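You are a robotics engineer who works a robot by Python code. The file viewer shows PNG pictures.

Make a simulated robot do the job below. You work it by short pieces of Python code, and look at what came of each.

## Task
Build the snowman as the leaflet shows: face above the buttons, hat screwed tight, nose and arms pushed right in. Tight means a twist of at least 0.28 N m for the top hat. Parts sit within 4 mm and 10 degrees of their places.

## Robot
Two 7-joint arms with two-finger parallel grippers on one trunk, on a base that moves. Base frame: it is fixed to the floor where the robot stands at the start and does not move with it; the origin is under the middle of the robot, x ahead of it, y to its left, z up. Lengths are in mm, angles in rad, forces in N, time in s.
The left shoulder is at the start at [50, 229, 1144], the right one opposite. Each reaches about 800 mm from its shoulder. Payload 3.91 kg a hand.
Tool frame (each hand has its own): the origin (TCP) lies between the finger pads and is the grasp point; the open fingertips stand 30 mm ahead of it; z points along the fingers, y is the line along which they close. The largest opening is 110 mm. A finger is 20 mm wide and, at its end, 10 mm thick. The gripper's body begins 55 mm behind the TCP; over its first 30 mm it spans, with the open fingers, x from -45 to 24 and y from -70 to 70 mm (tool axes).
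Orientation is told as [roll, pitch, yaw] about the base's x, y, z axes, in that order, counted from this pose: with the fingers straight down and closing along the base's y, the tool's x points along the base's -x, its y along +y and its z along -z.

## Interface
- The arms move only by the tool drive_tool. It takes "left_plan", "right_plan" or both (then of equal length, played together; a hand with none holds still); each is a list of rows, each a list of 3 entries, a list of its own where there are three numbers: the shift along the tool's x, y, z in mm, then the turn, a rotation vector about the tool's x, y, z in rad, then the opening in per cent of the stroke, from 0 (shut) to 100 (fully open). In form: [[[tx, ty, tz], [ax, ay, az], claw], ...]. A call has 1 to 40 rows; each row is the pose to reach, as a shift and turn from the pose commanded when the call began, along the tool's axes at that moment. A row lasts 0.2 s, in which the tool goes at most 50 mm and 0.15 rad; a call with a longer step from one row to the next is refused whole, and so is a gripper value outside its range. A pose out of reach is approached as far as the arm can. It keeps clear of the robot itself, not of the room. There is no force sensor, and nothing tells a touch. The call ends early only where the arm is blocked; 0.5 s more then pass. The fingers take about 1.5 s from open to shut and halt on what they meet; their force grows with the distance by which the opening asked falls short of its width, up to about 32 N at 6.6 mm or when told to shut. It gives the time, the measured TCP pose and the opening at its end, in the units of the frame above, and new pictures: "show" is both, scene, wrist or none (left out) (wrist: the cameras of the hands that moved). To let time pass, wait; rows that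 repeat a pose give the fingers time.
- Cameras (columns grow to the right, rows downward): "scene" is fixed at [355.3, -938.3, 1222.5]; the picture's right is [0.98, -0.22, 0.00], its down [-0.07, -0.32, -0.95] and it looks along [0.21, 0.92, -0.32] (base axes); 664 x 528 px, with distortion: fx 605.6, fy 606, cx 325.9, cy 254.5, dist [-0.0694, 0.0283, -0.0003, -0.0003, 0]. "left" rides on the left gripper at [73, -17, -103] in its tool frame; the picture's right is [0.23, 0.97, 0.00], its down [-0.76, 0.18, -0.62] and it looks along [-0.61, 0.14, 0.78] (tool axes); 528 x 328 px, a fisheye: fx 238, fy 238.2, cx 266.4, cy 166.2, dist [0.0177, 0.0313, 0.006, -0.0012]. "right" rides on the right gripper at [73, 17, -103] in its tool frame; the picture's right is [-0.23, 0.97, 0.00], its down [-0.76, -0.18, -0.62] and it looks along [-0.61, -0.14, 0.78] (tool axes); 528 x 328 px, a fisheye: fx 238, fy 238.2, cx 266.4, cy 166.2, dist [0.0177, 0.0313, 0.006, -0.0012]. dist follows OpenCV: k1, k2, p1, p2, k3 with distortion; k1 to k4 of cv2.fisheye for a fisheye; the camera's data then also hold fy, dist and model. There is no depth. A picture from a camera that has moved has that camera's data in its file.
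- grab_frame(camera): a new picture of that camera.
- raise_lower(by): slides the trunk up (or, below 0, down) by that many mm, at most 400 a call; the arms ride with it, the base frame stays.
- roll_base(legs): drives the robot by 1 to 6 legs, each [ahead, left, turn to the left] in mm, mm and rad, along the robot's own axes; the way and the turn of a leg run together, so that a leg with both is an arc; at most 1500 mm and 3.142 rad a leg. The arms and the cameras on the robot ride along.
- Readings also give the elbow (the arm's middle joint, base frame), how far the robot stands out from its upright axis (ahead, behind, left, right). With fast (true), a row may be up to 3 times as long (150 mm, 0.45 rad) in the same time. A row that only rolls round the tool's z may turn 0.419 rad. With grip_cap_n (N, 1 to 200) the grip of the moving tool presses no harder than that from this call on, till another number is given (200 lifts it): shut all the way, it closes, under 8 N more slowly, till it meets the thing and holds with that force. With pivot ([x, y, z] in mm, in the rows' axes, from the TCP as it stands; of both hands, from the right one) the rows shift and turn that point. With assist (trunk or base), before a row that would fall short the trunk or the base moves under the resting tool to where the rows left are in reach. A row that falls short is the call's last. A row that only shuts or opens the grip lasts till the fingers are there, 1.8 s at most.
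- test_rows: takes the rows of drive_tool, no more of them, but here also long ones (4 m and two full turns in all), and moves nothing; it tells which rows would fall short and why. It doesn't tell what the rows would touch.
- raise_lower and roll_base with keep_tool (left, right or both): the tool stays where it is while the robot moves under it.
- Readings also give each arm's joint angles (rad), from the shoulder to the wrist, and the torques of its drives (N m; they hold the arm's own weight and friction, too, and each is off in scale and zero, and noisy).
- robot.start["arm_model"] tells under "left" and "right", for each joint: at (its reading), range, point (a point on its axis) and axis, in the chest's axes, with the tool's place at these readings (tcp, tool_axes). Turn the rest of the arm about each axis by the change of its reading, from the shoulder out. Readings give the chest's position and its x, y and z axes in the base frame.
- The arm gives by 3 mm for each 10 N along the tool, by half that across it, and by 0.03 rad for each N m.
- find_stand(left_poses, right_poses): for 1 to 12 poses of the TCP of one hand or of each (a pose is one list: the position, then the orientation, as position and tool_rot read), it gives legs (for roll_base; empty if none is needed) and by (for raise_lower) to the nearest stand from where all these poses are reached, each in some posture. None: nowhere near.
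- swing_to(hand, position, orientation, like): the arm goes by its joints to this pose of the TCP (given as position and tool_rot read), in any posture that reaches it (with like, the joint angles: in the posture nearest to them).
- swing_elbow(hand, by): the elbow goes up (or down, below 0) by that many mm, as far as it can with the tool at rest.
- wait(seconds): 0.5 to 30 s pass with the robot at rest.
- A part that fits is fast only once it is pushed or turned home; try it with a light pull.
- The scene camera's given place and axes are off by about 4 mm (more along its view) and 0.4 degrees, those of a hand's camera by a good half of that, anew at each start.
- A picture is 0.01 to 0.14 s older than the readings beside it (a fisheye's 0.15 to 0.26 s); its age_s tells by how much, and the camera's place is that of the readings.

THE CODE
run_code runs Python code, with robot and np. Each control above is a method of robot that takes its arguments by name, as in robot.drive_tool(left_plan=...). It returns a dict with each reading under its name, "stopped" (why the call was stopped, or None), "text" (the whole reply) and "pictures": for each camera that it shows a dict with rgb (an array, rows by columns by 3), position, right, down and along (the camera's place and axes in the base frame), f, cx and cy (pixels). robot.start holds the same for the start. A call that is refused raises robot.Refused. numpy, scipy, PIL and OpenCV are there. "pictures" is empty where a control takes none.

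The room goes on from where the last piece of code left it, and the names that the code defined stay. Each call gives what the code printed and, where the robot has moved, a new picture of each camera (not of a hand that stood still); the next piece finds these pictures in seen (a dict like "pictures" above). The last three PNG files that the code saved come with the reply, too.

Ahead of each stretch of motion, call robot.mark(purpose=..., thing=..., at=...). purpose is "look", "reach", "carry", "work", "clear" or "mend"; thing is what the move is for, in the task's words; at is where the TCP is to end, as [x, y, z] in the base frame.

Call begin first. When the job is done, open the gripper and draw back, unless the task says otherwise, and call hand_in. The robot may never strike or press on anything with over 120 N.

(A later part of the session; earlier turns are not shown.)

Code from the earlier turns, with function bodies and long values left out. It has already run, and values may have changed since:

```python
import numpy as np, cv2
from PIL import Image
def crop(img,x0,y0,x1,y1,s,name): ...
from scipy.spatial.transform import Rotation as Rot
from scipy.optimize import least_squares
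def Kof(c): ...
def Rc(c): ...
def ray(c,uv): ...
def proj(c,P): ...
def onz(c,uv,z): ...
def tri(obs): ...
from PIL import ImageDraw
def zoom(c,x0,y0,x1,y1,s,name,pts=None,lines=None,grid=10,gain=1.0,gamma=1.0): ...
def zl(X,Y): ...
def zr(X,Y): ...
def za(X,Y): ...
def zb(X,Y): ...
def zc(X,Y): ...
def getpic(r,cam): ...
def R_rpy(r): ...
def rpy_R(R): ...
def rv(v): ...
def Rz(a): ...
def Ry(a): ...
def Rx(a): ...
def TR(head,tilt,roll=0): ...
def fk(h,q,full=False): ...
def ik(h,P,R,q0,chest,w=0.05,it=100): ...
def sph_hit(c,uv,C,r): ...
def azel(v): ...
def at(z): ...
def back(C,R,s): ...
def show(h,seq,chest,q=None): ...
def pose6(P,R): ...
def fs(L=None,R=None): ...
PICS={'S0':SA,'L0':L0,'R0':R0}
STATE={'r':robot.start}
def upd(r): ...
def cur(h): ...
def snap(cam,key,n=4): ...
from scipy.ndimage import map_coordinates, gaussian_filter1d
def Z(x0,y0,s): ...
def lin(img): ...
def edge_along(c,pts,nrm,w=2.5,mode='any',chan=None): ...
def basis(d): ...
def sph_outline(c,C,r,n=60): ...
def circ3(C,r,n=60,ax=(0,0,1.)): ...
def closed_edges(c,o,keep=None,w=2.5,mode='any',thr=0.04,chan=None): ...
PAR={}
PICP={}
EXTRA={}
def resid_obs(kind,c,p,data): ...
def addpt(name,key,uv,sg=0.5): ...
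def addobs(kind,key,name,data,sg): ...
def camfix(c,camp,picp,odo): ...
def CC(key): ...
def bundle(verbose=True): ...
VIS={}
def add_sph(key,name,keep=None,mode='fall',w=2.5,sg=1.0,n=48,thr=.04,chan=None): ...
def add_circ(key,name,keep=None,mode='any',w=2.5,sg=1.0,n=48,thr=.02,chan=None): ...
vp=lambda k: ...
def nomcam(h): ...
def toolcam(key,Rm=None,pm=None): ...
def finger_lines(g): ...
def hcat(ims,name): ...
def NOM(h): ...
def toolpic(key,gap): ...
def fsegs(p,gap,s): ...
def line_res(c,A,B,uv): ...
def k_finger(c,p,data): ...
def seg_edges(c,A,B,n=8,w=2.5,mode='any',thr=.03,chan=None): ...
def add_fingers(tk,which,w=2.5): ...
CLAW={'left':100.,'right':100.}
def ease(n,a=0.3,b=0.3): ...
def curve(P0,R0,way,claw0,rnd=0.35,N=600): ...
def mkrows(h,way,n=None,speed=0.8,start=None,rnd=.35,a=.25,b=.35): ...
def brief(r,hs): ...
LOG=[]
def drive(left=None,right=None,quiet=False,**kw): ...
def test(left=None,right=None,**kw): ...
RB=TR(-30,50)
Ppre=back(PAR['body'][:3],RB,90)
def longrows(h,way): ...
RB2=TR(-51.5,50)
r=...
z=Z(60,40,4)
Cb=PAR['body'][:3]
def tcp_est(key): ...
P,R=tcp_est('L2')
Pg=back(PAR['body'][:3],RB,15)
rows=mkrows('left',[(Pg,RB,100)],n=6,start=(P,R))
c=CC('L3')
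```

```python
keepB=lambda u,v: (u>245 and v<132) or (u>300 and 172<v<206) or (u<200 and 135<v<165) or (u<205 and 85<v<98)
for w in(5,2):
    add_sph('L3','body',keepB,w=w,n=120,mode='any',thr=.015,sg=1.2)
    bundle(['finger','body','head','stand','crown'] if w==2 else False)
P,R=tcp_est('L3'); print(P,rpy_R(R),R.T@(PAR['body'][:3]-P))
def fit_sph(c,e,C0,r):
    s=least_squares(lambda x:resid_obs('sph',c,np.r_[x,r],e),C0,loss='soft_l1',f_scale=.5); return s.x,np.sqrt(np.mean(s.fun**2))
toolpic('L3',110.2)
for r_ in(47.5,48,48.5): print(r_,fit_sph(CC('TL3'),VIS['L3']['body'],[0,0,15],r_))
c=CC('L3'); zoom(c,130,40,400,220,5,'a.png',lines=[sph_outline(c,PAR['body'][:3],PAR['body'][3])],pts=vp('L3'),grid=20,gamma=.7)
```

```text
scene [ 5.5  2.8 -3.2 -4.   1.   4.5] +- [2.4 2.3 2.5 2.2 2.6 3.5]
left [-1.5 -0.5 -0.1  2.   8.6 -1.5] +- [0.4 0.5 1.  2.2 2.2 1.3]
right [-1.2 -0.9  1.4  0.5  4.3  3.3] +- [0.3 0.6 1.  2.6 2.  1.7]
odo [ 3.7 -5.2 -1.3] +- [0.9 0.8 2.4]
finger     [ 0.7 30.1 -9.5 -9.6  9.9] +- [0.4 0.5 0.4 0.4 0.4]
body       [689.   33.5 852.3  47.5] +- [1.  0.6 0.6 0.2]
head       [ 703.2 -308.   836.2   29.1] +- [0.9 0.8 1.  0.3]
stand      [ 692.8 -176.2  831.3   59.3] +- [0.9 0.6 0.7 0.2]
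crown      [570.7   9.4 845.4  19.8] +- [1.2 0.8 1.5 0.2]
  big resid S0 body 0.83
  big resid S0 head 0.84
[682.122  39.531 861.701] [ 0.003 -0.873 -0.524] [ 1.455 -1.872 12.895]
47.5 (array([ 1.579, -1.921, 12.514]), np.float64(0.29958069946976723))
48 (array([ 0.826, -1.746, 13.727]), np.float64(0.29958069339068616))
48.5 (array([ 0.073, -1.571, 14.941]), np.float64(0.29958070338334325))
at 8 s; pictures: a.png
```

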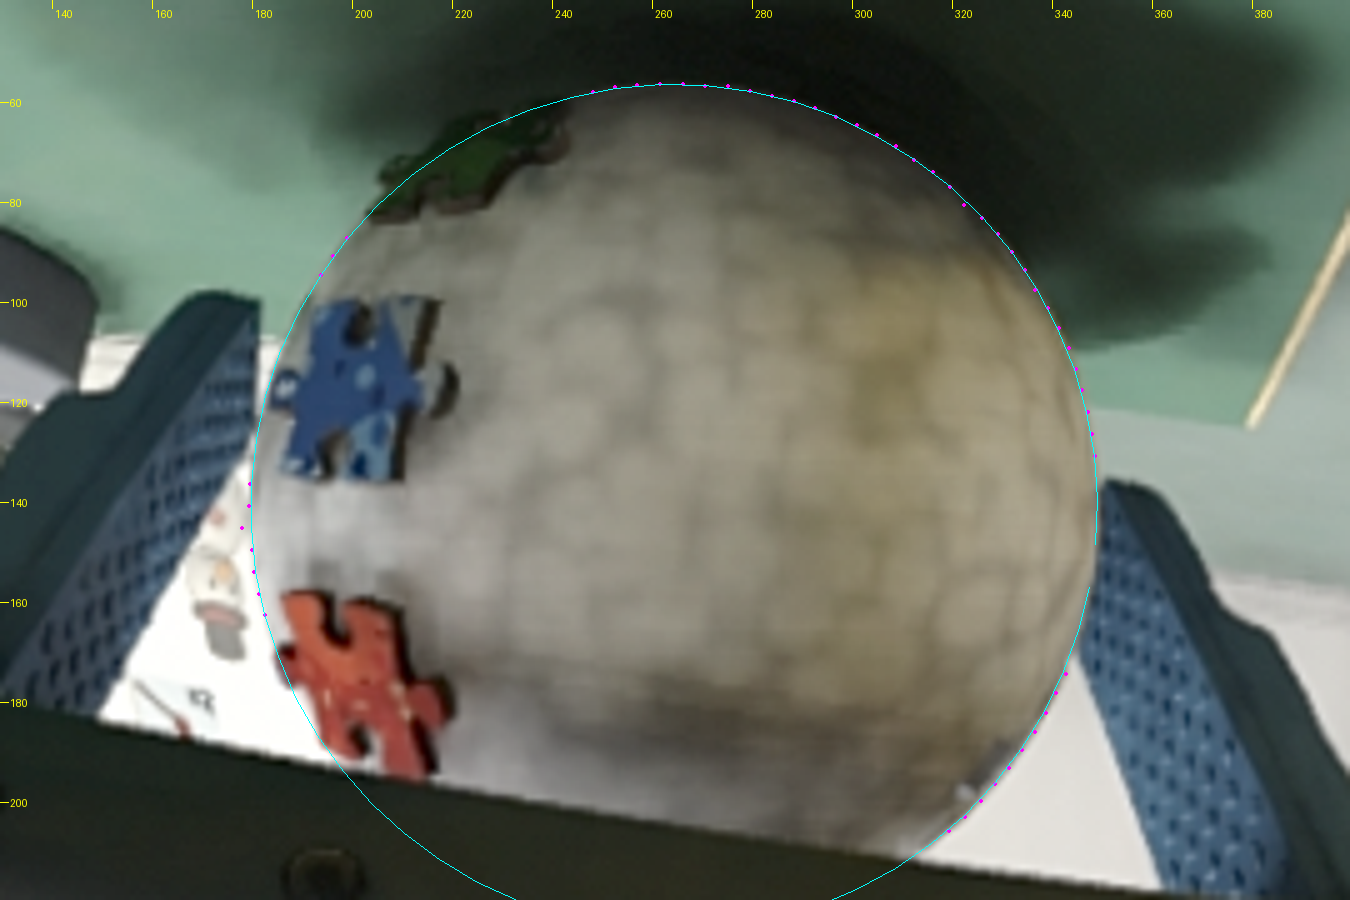

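```python
drive(left=[[[0,-1.8,0],[0,0,0],97],[[0,-1.8,0],[0,0,0],94],[[0,-1.8,0],[0,0,0],0]],grip_cap_n=20)
snap('left','L4'); toolpic('L4',STATE['r']['left_finger_gap']); c=CC('TL4')
def meas_sph(tk,C0,r,keep,mode='any',thr=.015,ws=(5,2)):
    c=CC(tk); C=np.array(C0,float)
    for w in ws:
        e=closed_edges(c,sph_outline(c,C,r,120),keep,w,mode,thr); C,rms=fit_sph(c,e,C,r)
    return C,rms,e
keepB2=lambda u,v: (u>245 and v<125) or (u>300 and 182<v<206) or (u<200 and 140<v<165) or (u<207 and 85<v<98)
C4,rms,e=meas_sph('TL4',[1.5,0,12.5],47.5,keepB2); print(C4,rms)
zoom(c,130,40,400,220,5,'a.png',lines=[sph_outline(c,C4,47.5)],pts=e,grid=20,gamma=.7)
```

```text
t 9.1 stopped None chest [148.6, -172.4, 1143.9]
left [679.6, 37.9, 860.7] [0.0, -0.874, -0.525] gap 92.2 
  q [1.485, 1.023, -1.997, 1.874, -2.621, 0.403, -2.084] tq [11.59, 0.66, 6.63, 0.24, -0.26, -0.4, -0.12] elbow [373.9, 310.6, 1121.3]
[ 2.05  -0.026 11.839] 0.7894917141283918
at 9 s; pictures: scene, left, a.png
```

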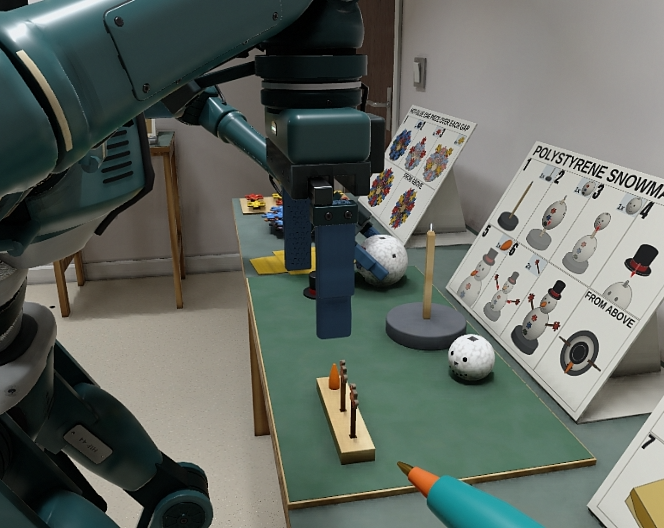

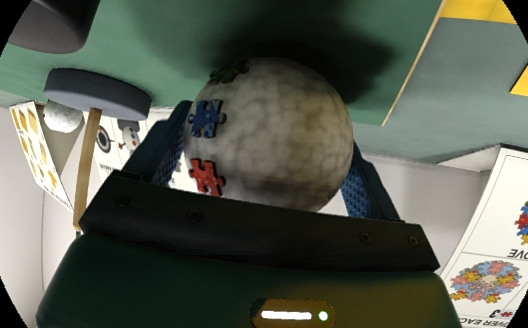

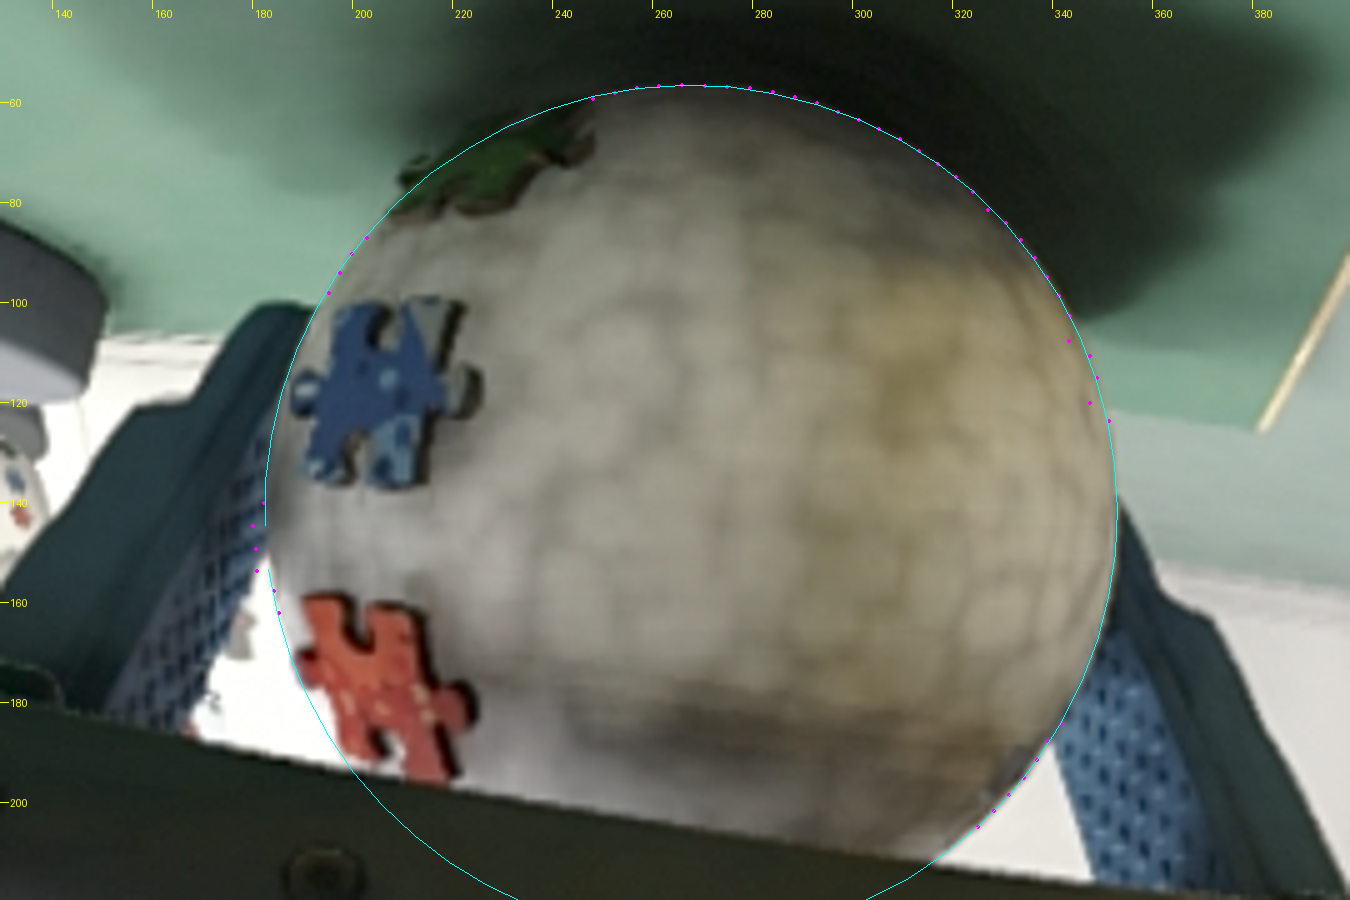

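```python
from scipy.ndimage import gaussian_filter
from scipy.special import erf
def hp(c):
    g=np.log(lin(c['rgb'])+.03); return np.stack([gaussian_filter(g[...,i],1.0)-gaussian_filter(g[...,i],6) for i in range(3)],-1)
def ball_rot(kA,CA,kB,CB,r,vmax=None,x0=(0,0,0),ang=62):
    cA,cB=CC(kA),CC(kB); IA,IB=hp(cA),hp(cB)
    d=cA['position']-CA; d/=np.linalg.norm(d); a,b=basis(d); g=np.linspace(-1,1,90); X,Y=np.meshgrid(g,g); m=X**2+Y**2<np.sin(np.radians(ang))**2*.9
    N=X[m,None]*a+Y[m,None]*b+np.sqrt(1-X[m]**2-Y[m]**2)[:,None]*d
    q=proj(cA,CA+r*N); ok=q[:,1]<(vmax(q[:,0]) if vmax else 999); N=N[ok]; q=q[ok]
    smp=lambda I,q:np.stack([map_coordinates(I[...,i],[q[:,1],q[:,0]],order=1) for i in range(3)],1)
    vA=smp(IA,q)
    s=least_squares(lambda x:(smp(IB,proj(cB,CB+r*N@rv(np.radians(x)).T))-vA).ravel(),x0,diff_step=None,x_scale=1,loss='soft_l1',f_scale=.05,jac='3-point')
    return s.x,np.sqrt(np.mean(s.fun**2)),vA.std()
vmaxL=lambda u:183+(u-150)*.17-8
C3=np.array([1.58,-1.92,12.5]); C4b=np.array([1.6,-0.05,12.5])
print('rot in tool axes, deg',ball_rot('TL3',C3,'TL4',C4b,47.5,vmaxL,x0=(.1,.1,.1)))
def stick_profile(key,z0,z1,S=None):
    c=CC(key); S=PAR['stand'][:2] if S is None else S
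    q=proj(c,[[*S,z0],[*S,z1]]); u0,v0=q.min(0).astype(int)-20; u1,v1=q.max(0).astype(int)+21
    U,V=np.meshgrid(np.arange(max(u0,0),u1),np.arange(max(v0,0),v1)); uv=np.c_[U.ravel(),V.ravel()]
    d=ray(c,uv); h=S-c['position'][:2]; D=np.linalg.norm(h); h/=D; l=np.array([-h[1],h[0]])
    t=D/(d[:,:2]@h); lat=t*(d[:,:2]@l); zz=c['position'][2]+t*d[:,2]; m=(zz>z0)&(zz<z1)&(np.abs(lat)<13)
    return lat[m],lin(c['rgb'])[uv[m,1],uv[m,0]],np.degrees(np.arctan2(h[1],h[0]))
import matplotlib; matplotlib.use('Agg'); import matplotlib.pyplot as plt
fig,ax=plt.subplots(2,2,figsize=(13,9))
for a_,(k,z0,z1) in zip(ax.ravel(),[('S0',860,885),('S0',905,940),('L1',880,930),('R1',880,950)]):
    lat,I,az=stick_profile(k,z0,z1)
    for i,col in enumerate('rgb'): a_.plot(lat,I[:,i],'.',color=col,ms=3)
    a_.set_title(f'{k} az {az:.1f}'); a_.grid()
plt.savefig('a.png')
```

```text
rot in tool axes, deg (array([0.044, 0.072, 0.281]), np.float64(0.0641783373617821), np.float64(0.1784924353056729))
Traceback (most recent call last):
  File "code24", line 25, in <module>
    import matplotlib; matplotlib.use('Agg'); import matplotlib.pyplot as plt
    ^^^^^^^^^^^^^^^^^
ModuleNotFoundError: No module named 'matplotlib'
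at 9 s; pictures: none, as the robot has not moved
```

```python
def plot_prof(lat,I,title,W=650,H=420,xr=13):
    im=Image.new('RGB',(W,H),'white'); d=ImageDraw.Draw(im)
    for x in range(-xr,xr+1):
        X=(x+xr)/(2*xr)*W; d.line([X,0,X,H],fill=(220,220,220)); d.text((X+1,H-12),str(x),fill=0)
    for i,col in enumerate([(255,0,0),(0,160,0),(0,0,255)]):
        for x,y in zip(lat,I[:,i]):
            X=(x+xr)/(2*xr)*W; Y=H-y*H; d.ellipse([X-1,Y-1,X+1,Y+1],fill=col)
    d.text((5,5),title,fill=0); return im
def grid2(ims,name,nc=2):
    w=max(i.width for i in ims); h=max(i.height for i in ims); o=Image.new('RGB',(w*nc,h*((len(ims)+nc-1)//nc)))
    for j,i in enumerate(ims): o.paste(i,(w*(j%nc),h*(j//nc)))
    o.save(name)
ims=[]
for k,z0,z1 in [('S0',860,885),('S0',905,940),('L1',870,925),('R1',860,890)]:
    lat,I,az=stick_profile(k,z0,z1); ims.append(plot_prof(lat,I,f'{k} az {az:.1f}'))
grid2(ims,'a.png')
```

```text
at 9 s; pictures: a.png
```

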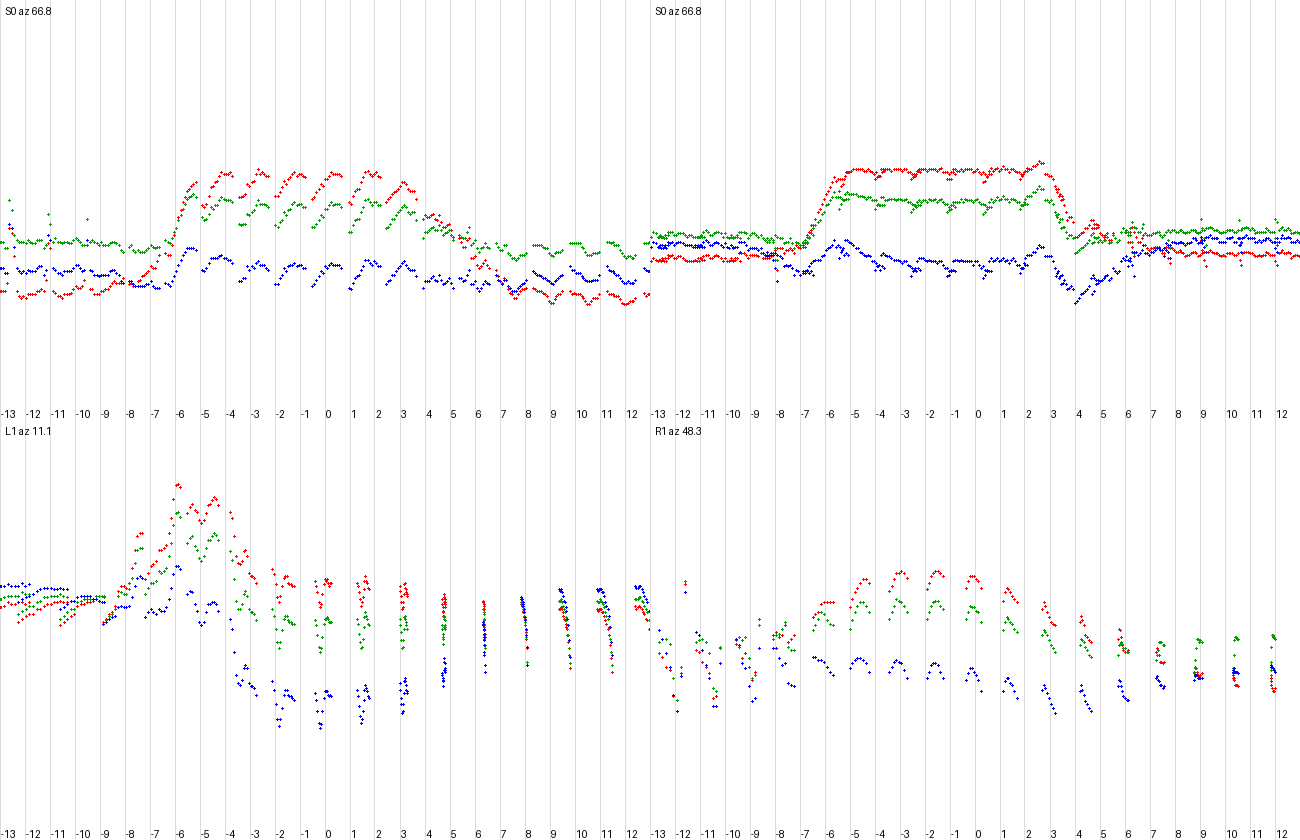

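```python
psi=-7.0; SX=np.r_[PAR['stand'][:2],0]
Cin=np.array([1.6,0,12.5])
Rg=TR(-30,50); RB2=Rz(psi-13.8)@Rg
P0_=np.array([680.4,38.0,861.4])
def tcp_for(C,R,Cin): return np.array(C)-R@Cin
Cb=PAR['body'][:3]
way=[(tcp_for(Cb+[0,0,90],Rg,Cin),Rg),(tcp_for([692,-70,1042],Rz(-15)@Rg,Cin),Rz(-15)@Rg),(tcp_for(at(1038),RB2,Cin),RB2)]
rows=mkrows('left',way,start=(P0_,Rg),rnd=.5,speed=.75)
print(len(rows)); test(left=rows)
robot.mark(purpose='carry',thing='snowman body onto the stick',at=[float(x) for x in tcp_for(at(873),RB2,Cin)])
drive(left=rows)
snap('left','L5'); snap('scene','S5'); toolpic('L5',92.2); c=CC('L5'); print(c['R'].T@(PICS['L5']['position']-c['tcp']))
def stick_lines(c,S,psi,z0=832,z1=961,a=10):
    L=[]
    for sx,sy in((1,1),(1,-1),(-1,-1),(-1,1)):
        o=Rz(psi)@[sx*a/2,sy*a/2,0]; L.append(proj(c,[[S[0]+o[0],S[1]+o[1],z] for z in np.linspace(z0,z1,12)]))
    L.append(proj(c,[[S[0],S[1],z] for z in(z1+6,979)])); return L
zoom(c,200,0,350,110,8,'a.png',lines=stick_lines(c,SX,psi))
zoom(CC('S5'),385,140,475,260,8,'b.png')
```

```text
12
every row is in reach
t 12.2 stopped None chest [148.6, -172.5, 1144.4]
left [687.3, -170.5, 1047.6] [-0.001, -0.872, -0.88] gap 22.0 
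  q [1.969, 0.543, -1.993, 1.796, -1.716, 0.487, -2.576] tq [13.84, 0.05, 6.78, -2.48, -0.27, -0.82, -0.07] elbow [457.1, 197.0, 1242.1]
[  73.634  -16.458 -104.562]
at 13 s; pictures: scene, left, a.png, b.png
```

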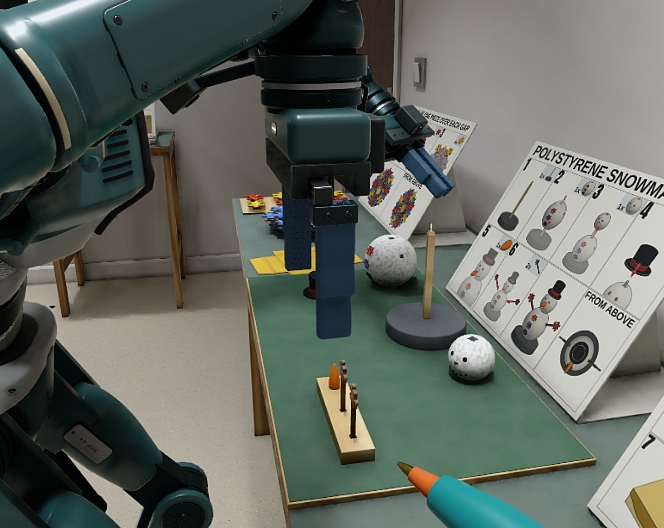

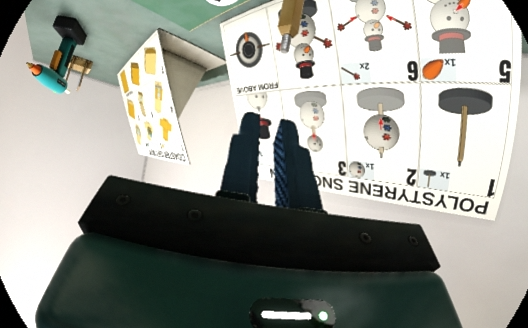

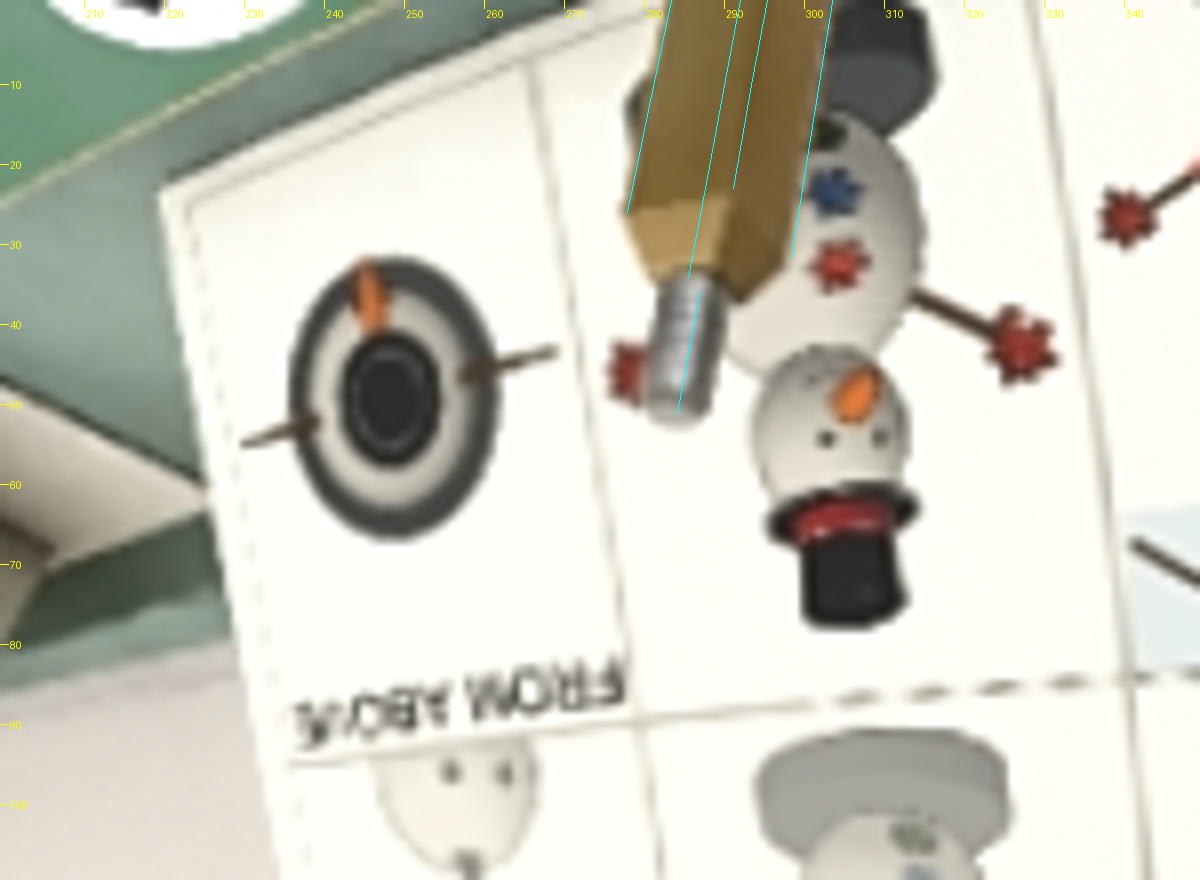

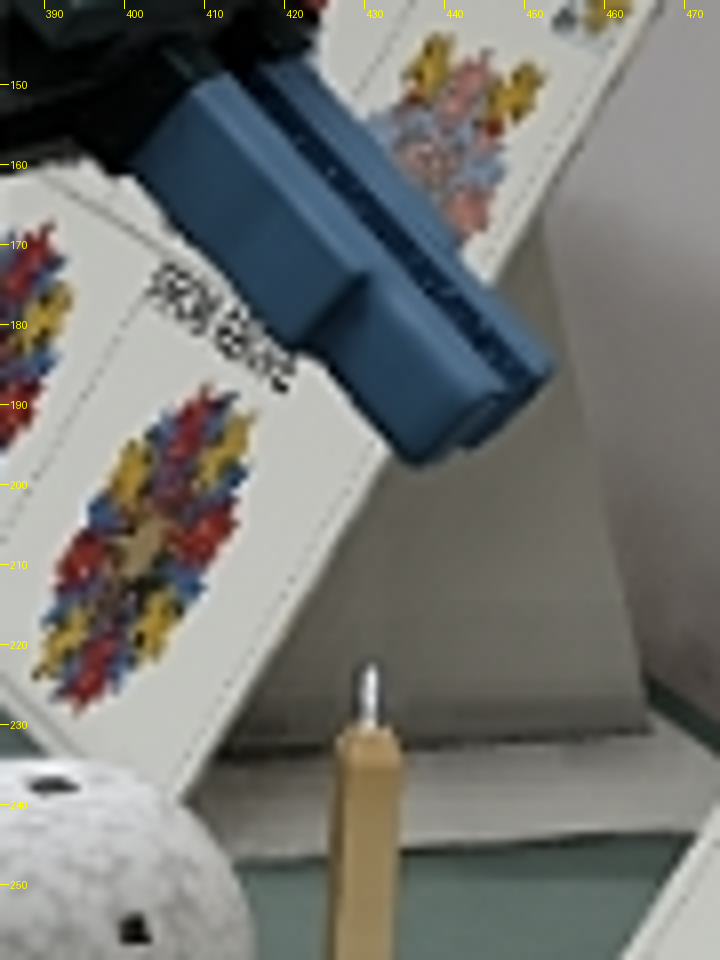

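```python
print([r_[2] for r_ in rows]); print(np.round([r_[0] for r_ in rows[:4]],1)); print([l['t'] for l in LOG])
z=Z(200,0,8)
PAR['stick']=np.r_[PAR['stand'][:2],961,-7,10]
def stick_corner(p,sx,sy): return np.r_[p[:2],p[2]]+Rz(p[3])@[sx*p[4]/2,sy*p[4]/2,0]
def k_stickc(c,p,data): return np.concatenate([proj(c,stick_corner(p,*s))-np.array(uv) for s,uv in data])
def k_stickl(c,p,data): return np.concatenate([line_res(c,stick_corner(p,*s),stick_corner(p,*s)-[0,0,50],e) for s,e in data])
EXTRA['stick']=lambda g:np.r_[(g['stick'][:2]-g['screw tip'][:2])/.1,(g['stick'][4]-10)/.3]
addobs(k_stickc,'L5','stick',[((-1,-1),z(624,215)),((-1,1),z(735,196)),((1,1),z(786,268))],0.5)
addpt('screw tip','L5',z(678,408),0.6)
bundle(['stick','screw tip','stand'])
c=CC('L5')
for k,z0,z1 in [('L5',946,958)]:
    lat,I,az=stick_profile(k,z0,z1); plot_prof(lat,I,f'{k} az {az:.1f}',W=1000,H=600).save('a.png')
# body from the scene camera, on the known mat height
c=CC('S5'); Cn=PAR['body'][:3]+[15,-6,0]
for w in(4,2):
    e=closed_edges(c,sph_outline(c,Cn,47.5,60),lambda u,v: v<272 and not(u>388 and v<247 and u<409) and not(u<369 and v>243),w,'fall')
    s=least_squares(lambda x:resid_obs('sph',c,np.r_[x,852.3,47.5],e),Cn[:2],loss='soft_l1',f_scale=.4); Cn=np.r_[s.x,852.3]
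print(Cn)
hcat([zoom(CC('S0'),350,225,425,295,8,None),zoom(c,350,225,425,295,8,None,pts=e,lines=[sph_outline(c,Cn,47.5)])],'b.png')
im=zoom(PICS['L5'],210,60,510,228,4,None,grid=0).rotate(180); im.save('c.png')
```

```text
[0.0, 0.0, 0.0, 0.0, 0.0, 0.0, 0.0, 0.0, 0.0, 0.0, 0.0, 0.0]
[[ -9.2   0.   -7.5]
 [-27.7   0.1 -22.6]
 [-55.5  -2.1 -43.5]
 [-83.7 -12.9 -57.9]]
[5.5, 7.7, 9.1, 12.2]
scene [ 5.5  3.2 -2.9 -3.8  1.   4.5] +- [2.4 2.3 2.5 2.2 2.6 3.5]
left [-1.4 -0.5  0.2  2.1  8.5 -1.4] +- [0.4 0.5 0.9 2.1 2.2 1.3]
right [-1.2 -0.9  1.7  0.7  4.4  3.3] +- [0.3 0.6 0.9 2.5 1.9 1.7]
odo [ 3.8 -5.2 -1.4] +- [0.9 0.8 2.4]
stick      [ 692.7 -176.3  961.9  -10.8   10. ] +- [0.7 0.6 0.8 2.2 0.2]
screw tip  [ 692.7 -176.3  978.7] +- [0.7 0.6 0.7]
stand      [ 692.8 -176.2  831.2   59.3] +- [0.7 0.6 0.7 0.2]
  big resid S0 body 0.83
  big resid S0 head 0.85
[703.259  25.184 852.3  ]
at 13 s; pictures: a.png, b.png, c.png
```

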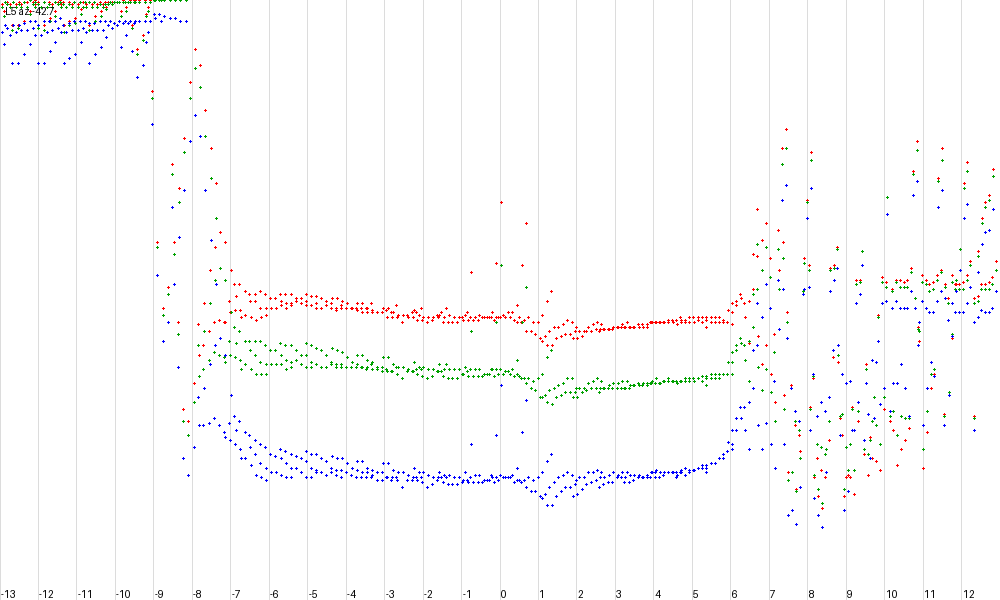

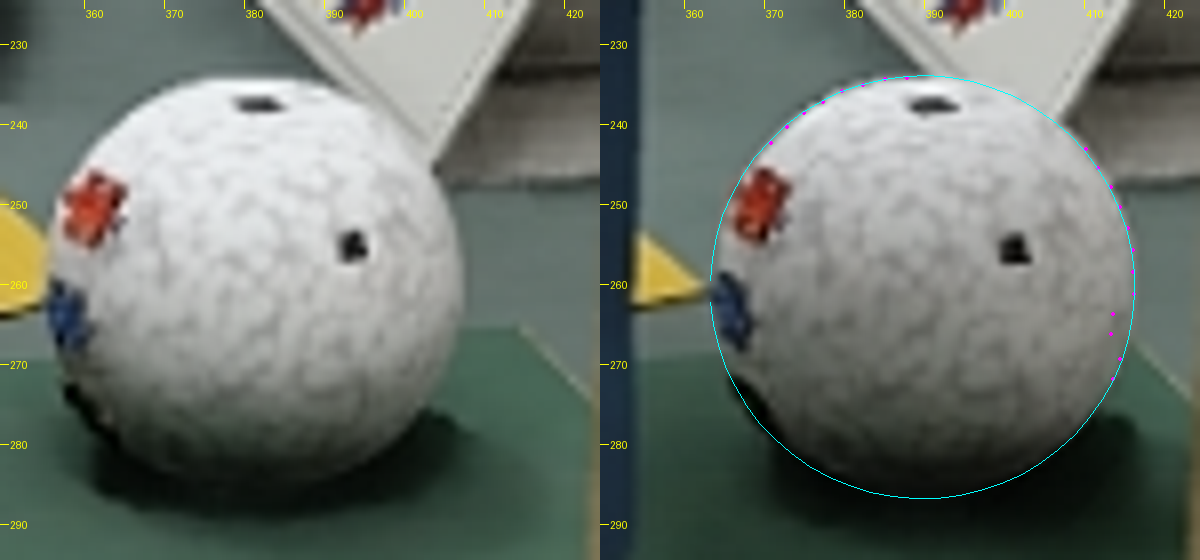

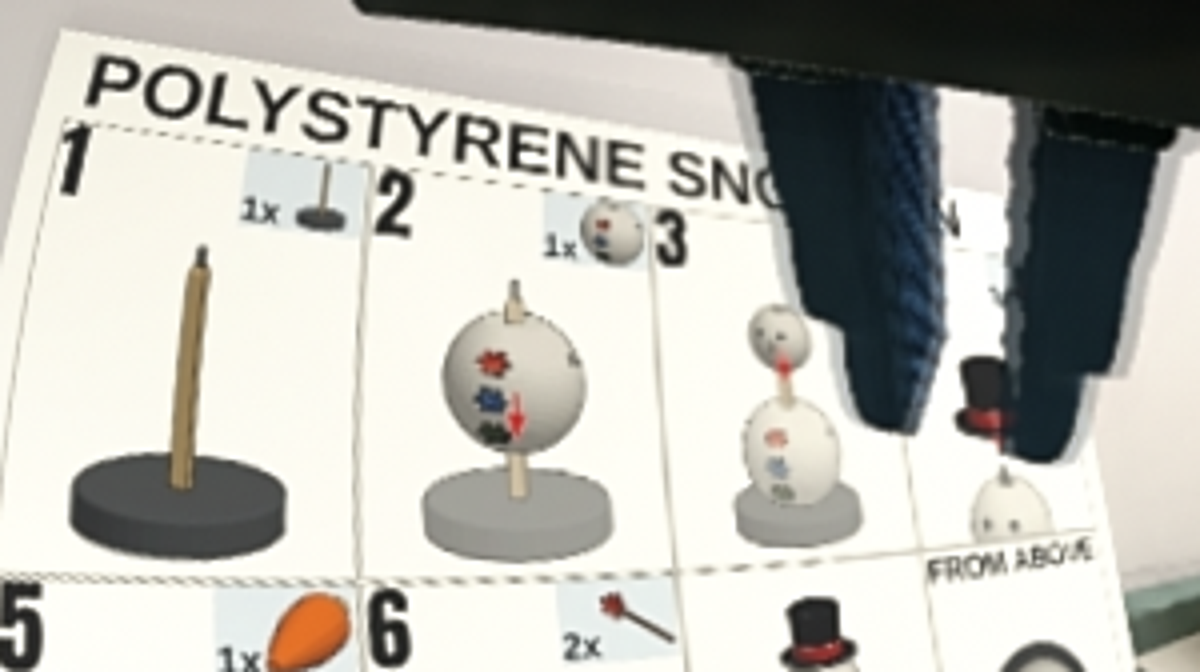

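```python
psi=-8.0
PAR['body2']=np.r_[Cn,47.5]
CLAW['left']=20.
Ppre=back(Cn,RB,88)
rows=mkrows('left',[(np.array([655,-20,1010.]),TR(-38,50),100),(Ppre,RB,100)],start=tcp_est('L5'),rnd=.5,speed=.75)
print(len(rows),[round(r_[2]) for r_ in rows])
robot.mark(purpose='mend',thing='snowman body, grip anew',at=[float(x) for x in back(Cn,RB,8)])
drive(left=rows,grip_cap_n=200)
snap('left','L6'); c=CC('L6'); toolpic('L6',110.2)
zoom(c,160,10,380,170,6,'a.png',lines=[sph_outline(c,Cn,47.5)],grid=20)
```

```text
10 [27, 41, 60, 78, 90, 98, 100, 100, 100, 100]
t 15.2 stopped None chest [148.7, -172.3, 1142.0]
left [647.4, 57.8, 907.6] [0.0, -0.876, -0.53] gap 110.2 
  q [1.674, 1.185, -2.089, 2.058, -2.459, 0.438, -2.231] tq [10.73, -1.05, 6.68, 0.12, -0.24, -0.43, -0.13] elbow [332.6, 339.3, 1145.5]
at 15 s; pictures: scene, left, a.png
```

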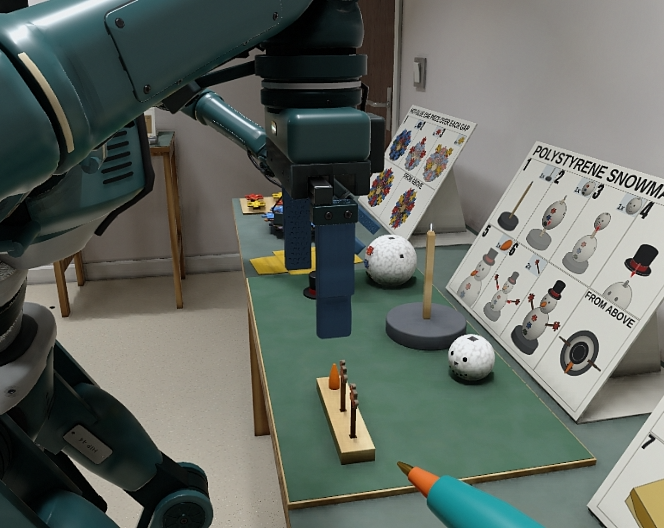

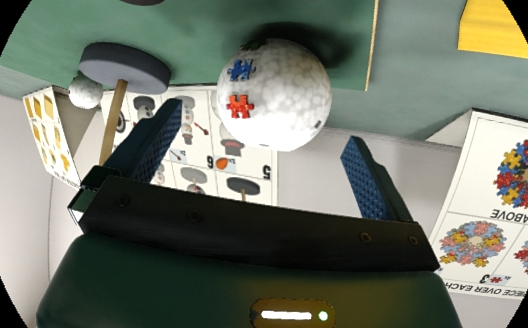

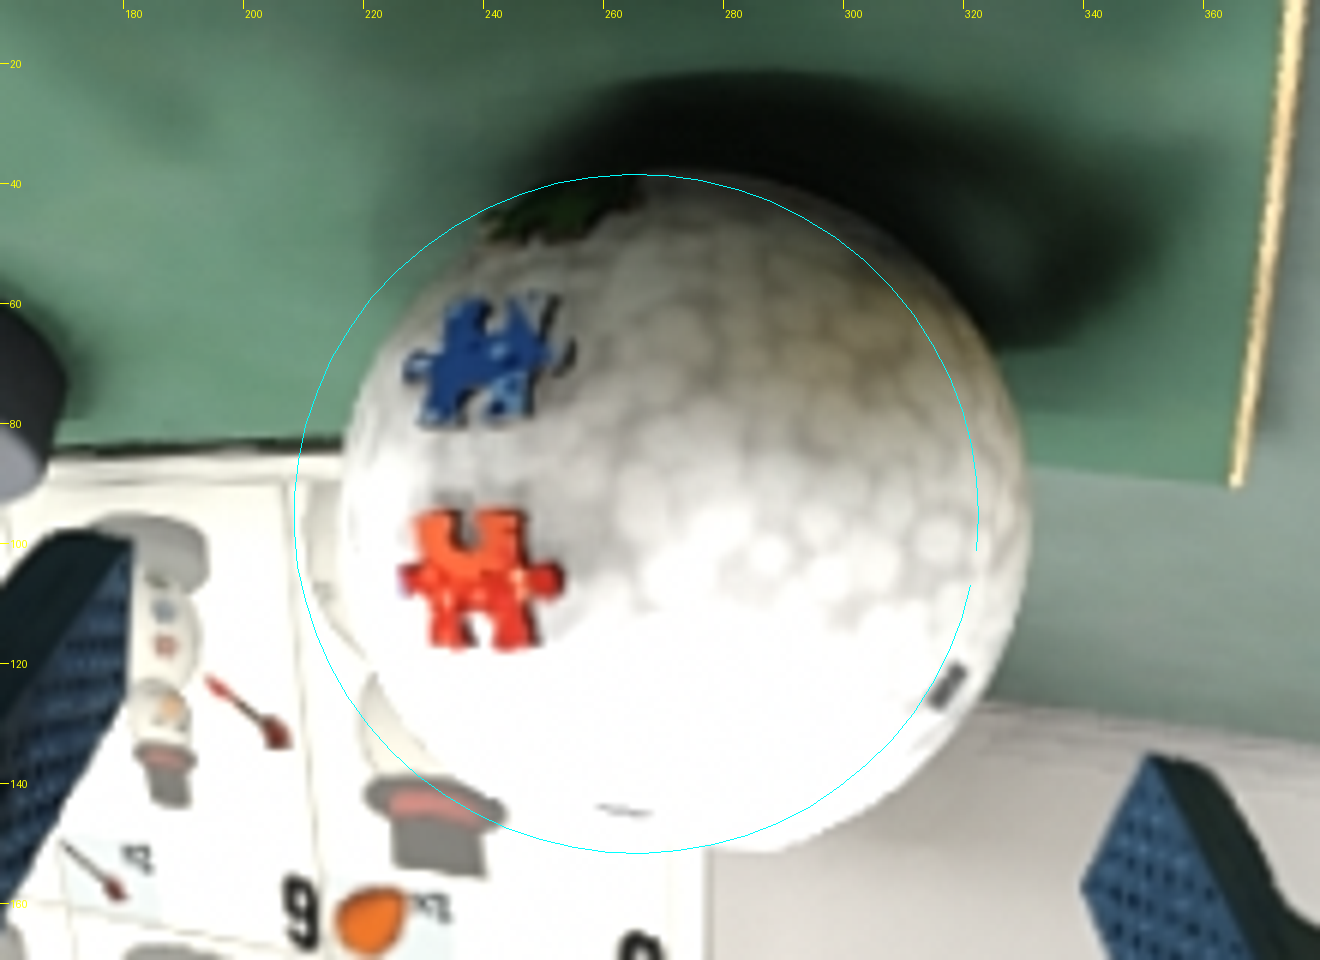

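```python
c=CC('L6'); z=Z(160,10,6)
C0=np.array(Cn)+np.array([.5,.866,0])*7
PAR['body2']=np.r_[C0,47.5]
EXTRA['body2']=lambda g:np.r_[(g['body2'][2:]-g['body'][2:])/.1]
for w in(3,2):
    add_sph('L6','body2',lambda u,v: (48<v<86 and u>300) or (90<v<124 and u>300) or (v>130 and u>280) or (58<v<81 and u<240),w=w,n=120,mode='fall')
    add_sph('S5','body2',lambda u,v: v<262 and not(u>388 and v<247 and u<409) and not(u<369 and v>243),w=1.5)
    add_circ('L6','stand',lambda u,v: (v<75 and u<160 and not(u<110 and v>62)) or (u>160 and v<84),w=2)
    bundle(['body2','stand'] if w==2 else False)
Cn=PAR['body2'][:3]; c=CC('L6')
print('red',azel(sph_hit(c,z(479,580),Cn,48.6)-Cn),'blue',azel(sph_hit(c,z(486,361),Cn,48.6)-Cn),'armL',azel(sph_hit(c,z(947,686),Cn,47.5)-Cn))
print('rot since first view',ball_rot('L2',PAR['body'][:3],'L6',Cn,47.5,None,x0=(0.1,0.1,-3)))
P,R=tcp_est('L6'); print(R.T@(Cn-P), fit_sph(CC('TL6'),VIS['L6']['body2'],[0,7,88],47.5))
zoom(c,60,10,380,170,4,'a.png',lines=[sph_outline(c,Cn,47.5)],pts=vp('L6'),grid=20)
drive(left=mkrows('left',[(back(Cn,RB,55),RB,100),(back(Cn,RB,7),RB,100)],n=7,start=(P,R)))
snap('left','L7'); toolpic('L7',110.2)
keepB=lambda u,v: (u>255 and v<132) or (u>300 and 178<v<206) or (u<200 and 150<v<170) or (u<205 and 88<v<98)
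C7,rms,e=meas_sph('TL7',[0,0,7],47.5,keepB); print(C7,rms)
c=CC('TL7'); zoom(c,130,40,400,220,5,'b.png',lines=[sph_outline(c,C7,47.5)],pts=e,grid=20,gamma=.7)
```

```text
scene [ 6.4  4.  -3.3 -2.8 -0.1  4.2] +- [2.4 2.3 2.5 2.2 2.6 3.5]
left [-1.5 -0.6  0.4  2.   9.1 -1.7] +- [0.4 0.5 0.8 2.1 2.1 1.3]
right [-1.4 -1.   1.9  0.7  5.1  3. ] +- [0.3 0.6 0.9 2.5 1.9 1.7]
odo [ 3.5 -5.3 -1.3] +- [0.9 0.8 2.4]
body2      [704.9  31.7 852.   47.5] +- [1.  0.6 0.5 0.2]
stand      [ 692.7 -175.9  831.    59.4] +- [0.7 0.6 0.6 0.2]
  big resid S0 body 0.78
  big resid S0 head 0.84
red [-172.584   29.542] blue [-171.789   -0.337] armL [99.657 28.256]
rot since first view (array([-0.132, -0.327, -4.62 ]), np.float64(0.04046123646305851), np.float64(0.14767089878611048))
[ 2.442  5.808 85.546] (array([ 2.624,  5.653, 84.998]), np.float64(0.4324344704396982))
t 17.0 stopped None chest [148.8, -172.3, 1142.0]
left [699.0, 33.5, 855.3] [0.0, -0.866, -0.519] gap 110.2 
  q [1.487, 0.965, -1.998, 1.794, -2.56, 0.379, -2.119] tq [11.84, 0.75, 6.8, 0.08, -0.38, -0.36, -0.11] elbow [386.6, 299.9, 1119.3]
[-0.352 -1.737  7.726] 0.35420622755044257
at 17 s; pictures: scene, left, a.png, b.png
```

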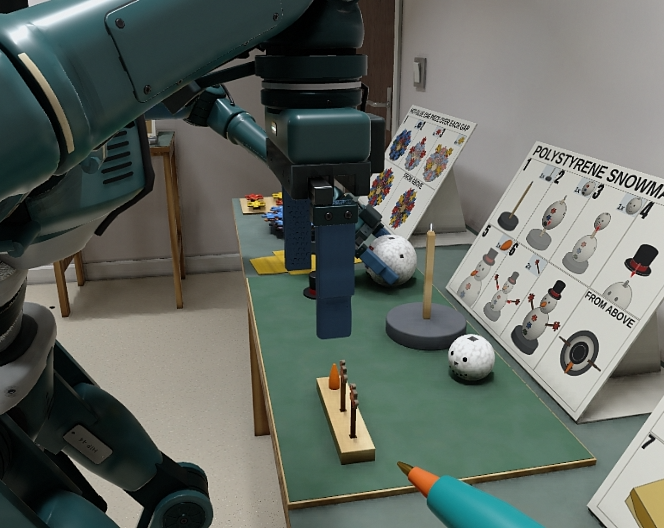

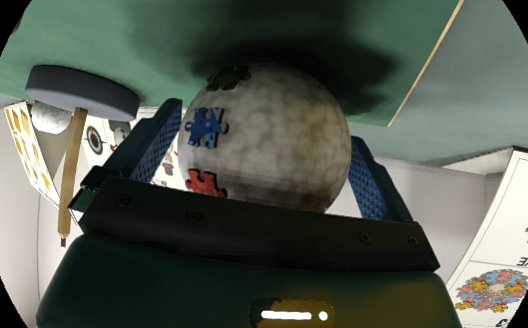

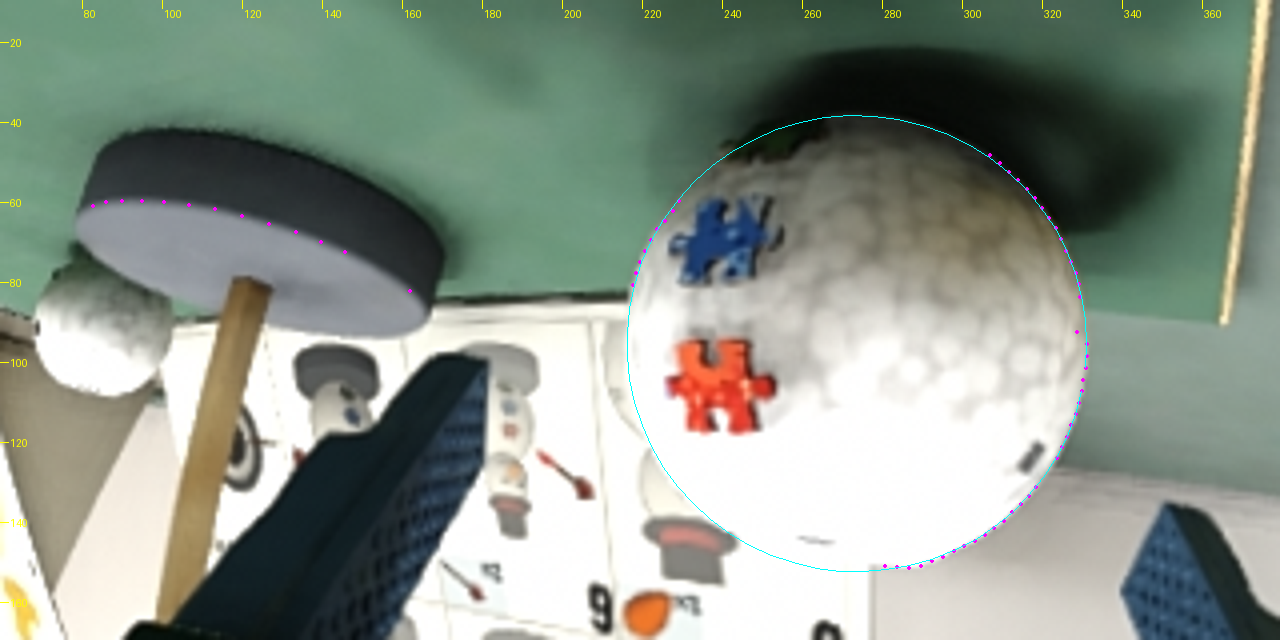

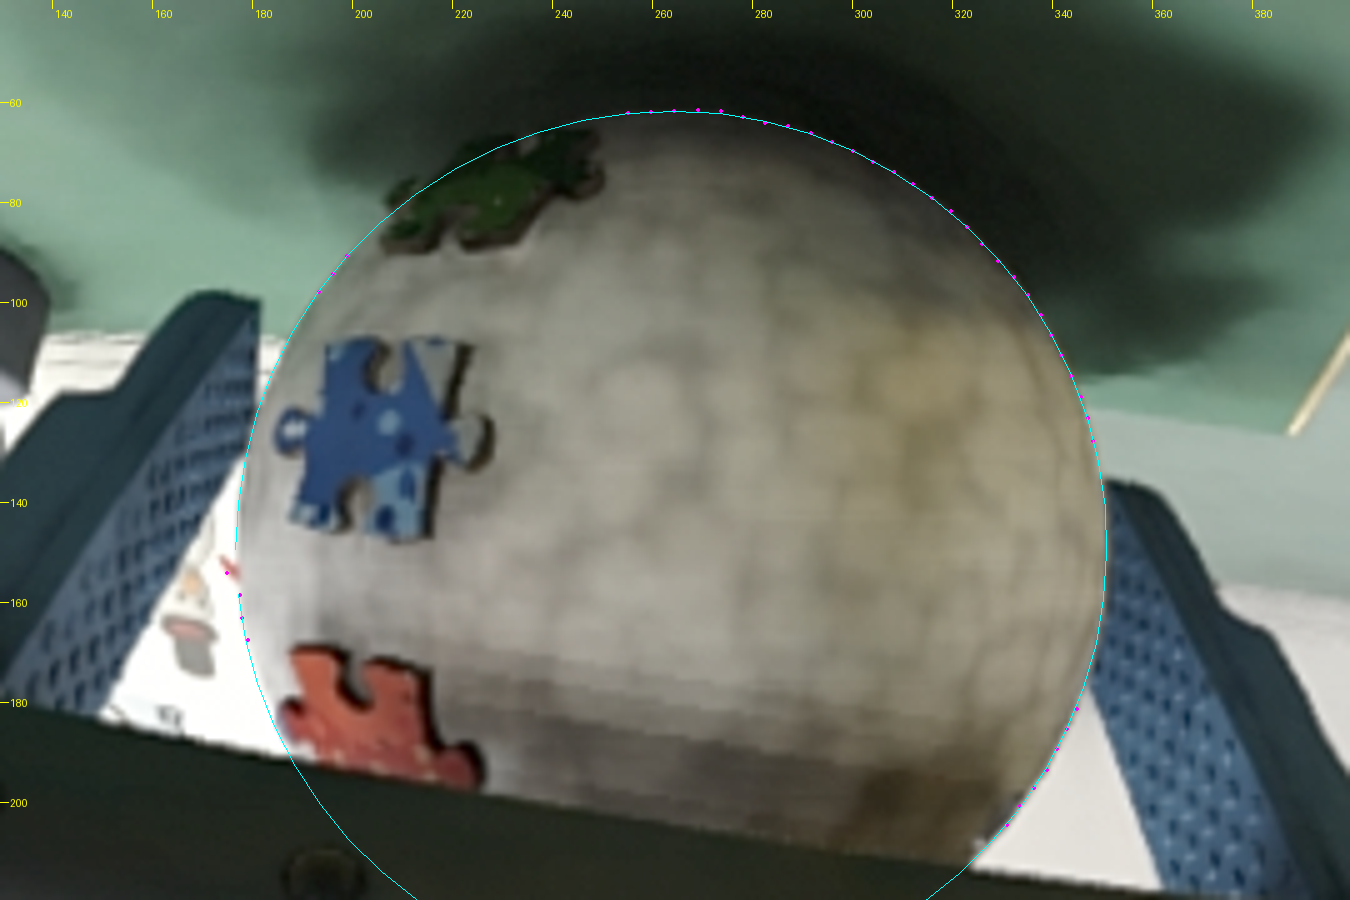

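```python
drive(left=[[[0,-1.7,0],[0,0,0],95],[[0,-1.7,0],[0,0,0],0],[[0,-1.7,0],[0,0,0],0]])
snap('left','L8'); toolpic('L8',STATE['r']['left_finger_gap']); c=CC('TL8')
keepB2=lambda u,v: (u>258 and v<125) or (u>300 and 192<v<206) or (u<200 and 160<v<170) or (u<207 and 88<v<98)
C8,rms,e=meas_sph('TL8',C7+[0,1.7,0],47.5,keepB2); print(C8,rms)
print('rot in tool axes, deg',ball_rot('TL7',C7,'TL8',C8,47.5,vmaxL,x0=(.1,.1,.1)))
zoom(c,130,40,400,220,5,'a.png',lines=[sph_outline(c,C8,47.5)],pts=e,grid=20,gamma=.7)
```

```text
t 18.1 stopped None chest [148.8, -172.3, 1142.0]
left [699.8, 33.1, 856.1] [-0.003, -0.866, -0.52] gap 91.2 
  q [1.484, 0.963, -1.995, 1.796, -2.564, 0.384, -2.115] tq [12.46, 0.37, 6.45, 0.01, -0.24, -0.44, -0.1] elbow [389.1, 300.7, 1118.7]
[-0.324  0.194  6.922] 0.3023699165783722
rot in tool axes, deg (array([ 0.407, -0.054, -0.3  ]), np.float64(0.06842376168695631), np.float64(0.17589183349673923))
at 18 s; pictures: scene, left, a.png
```

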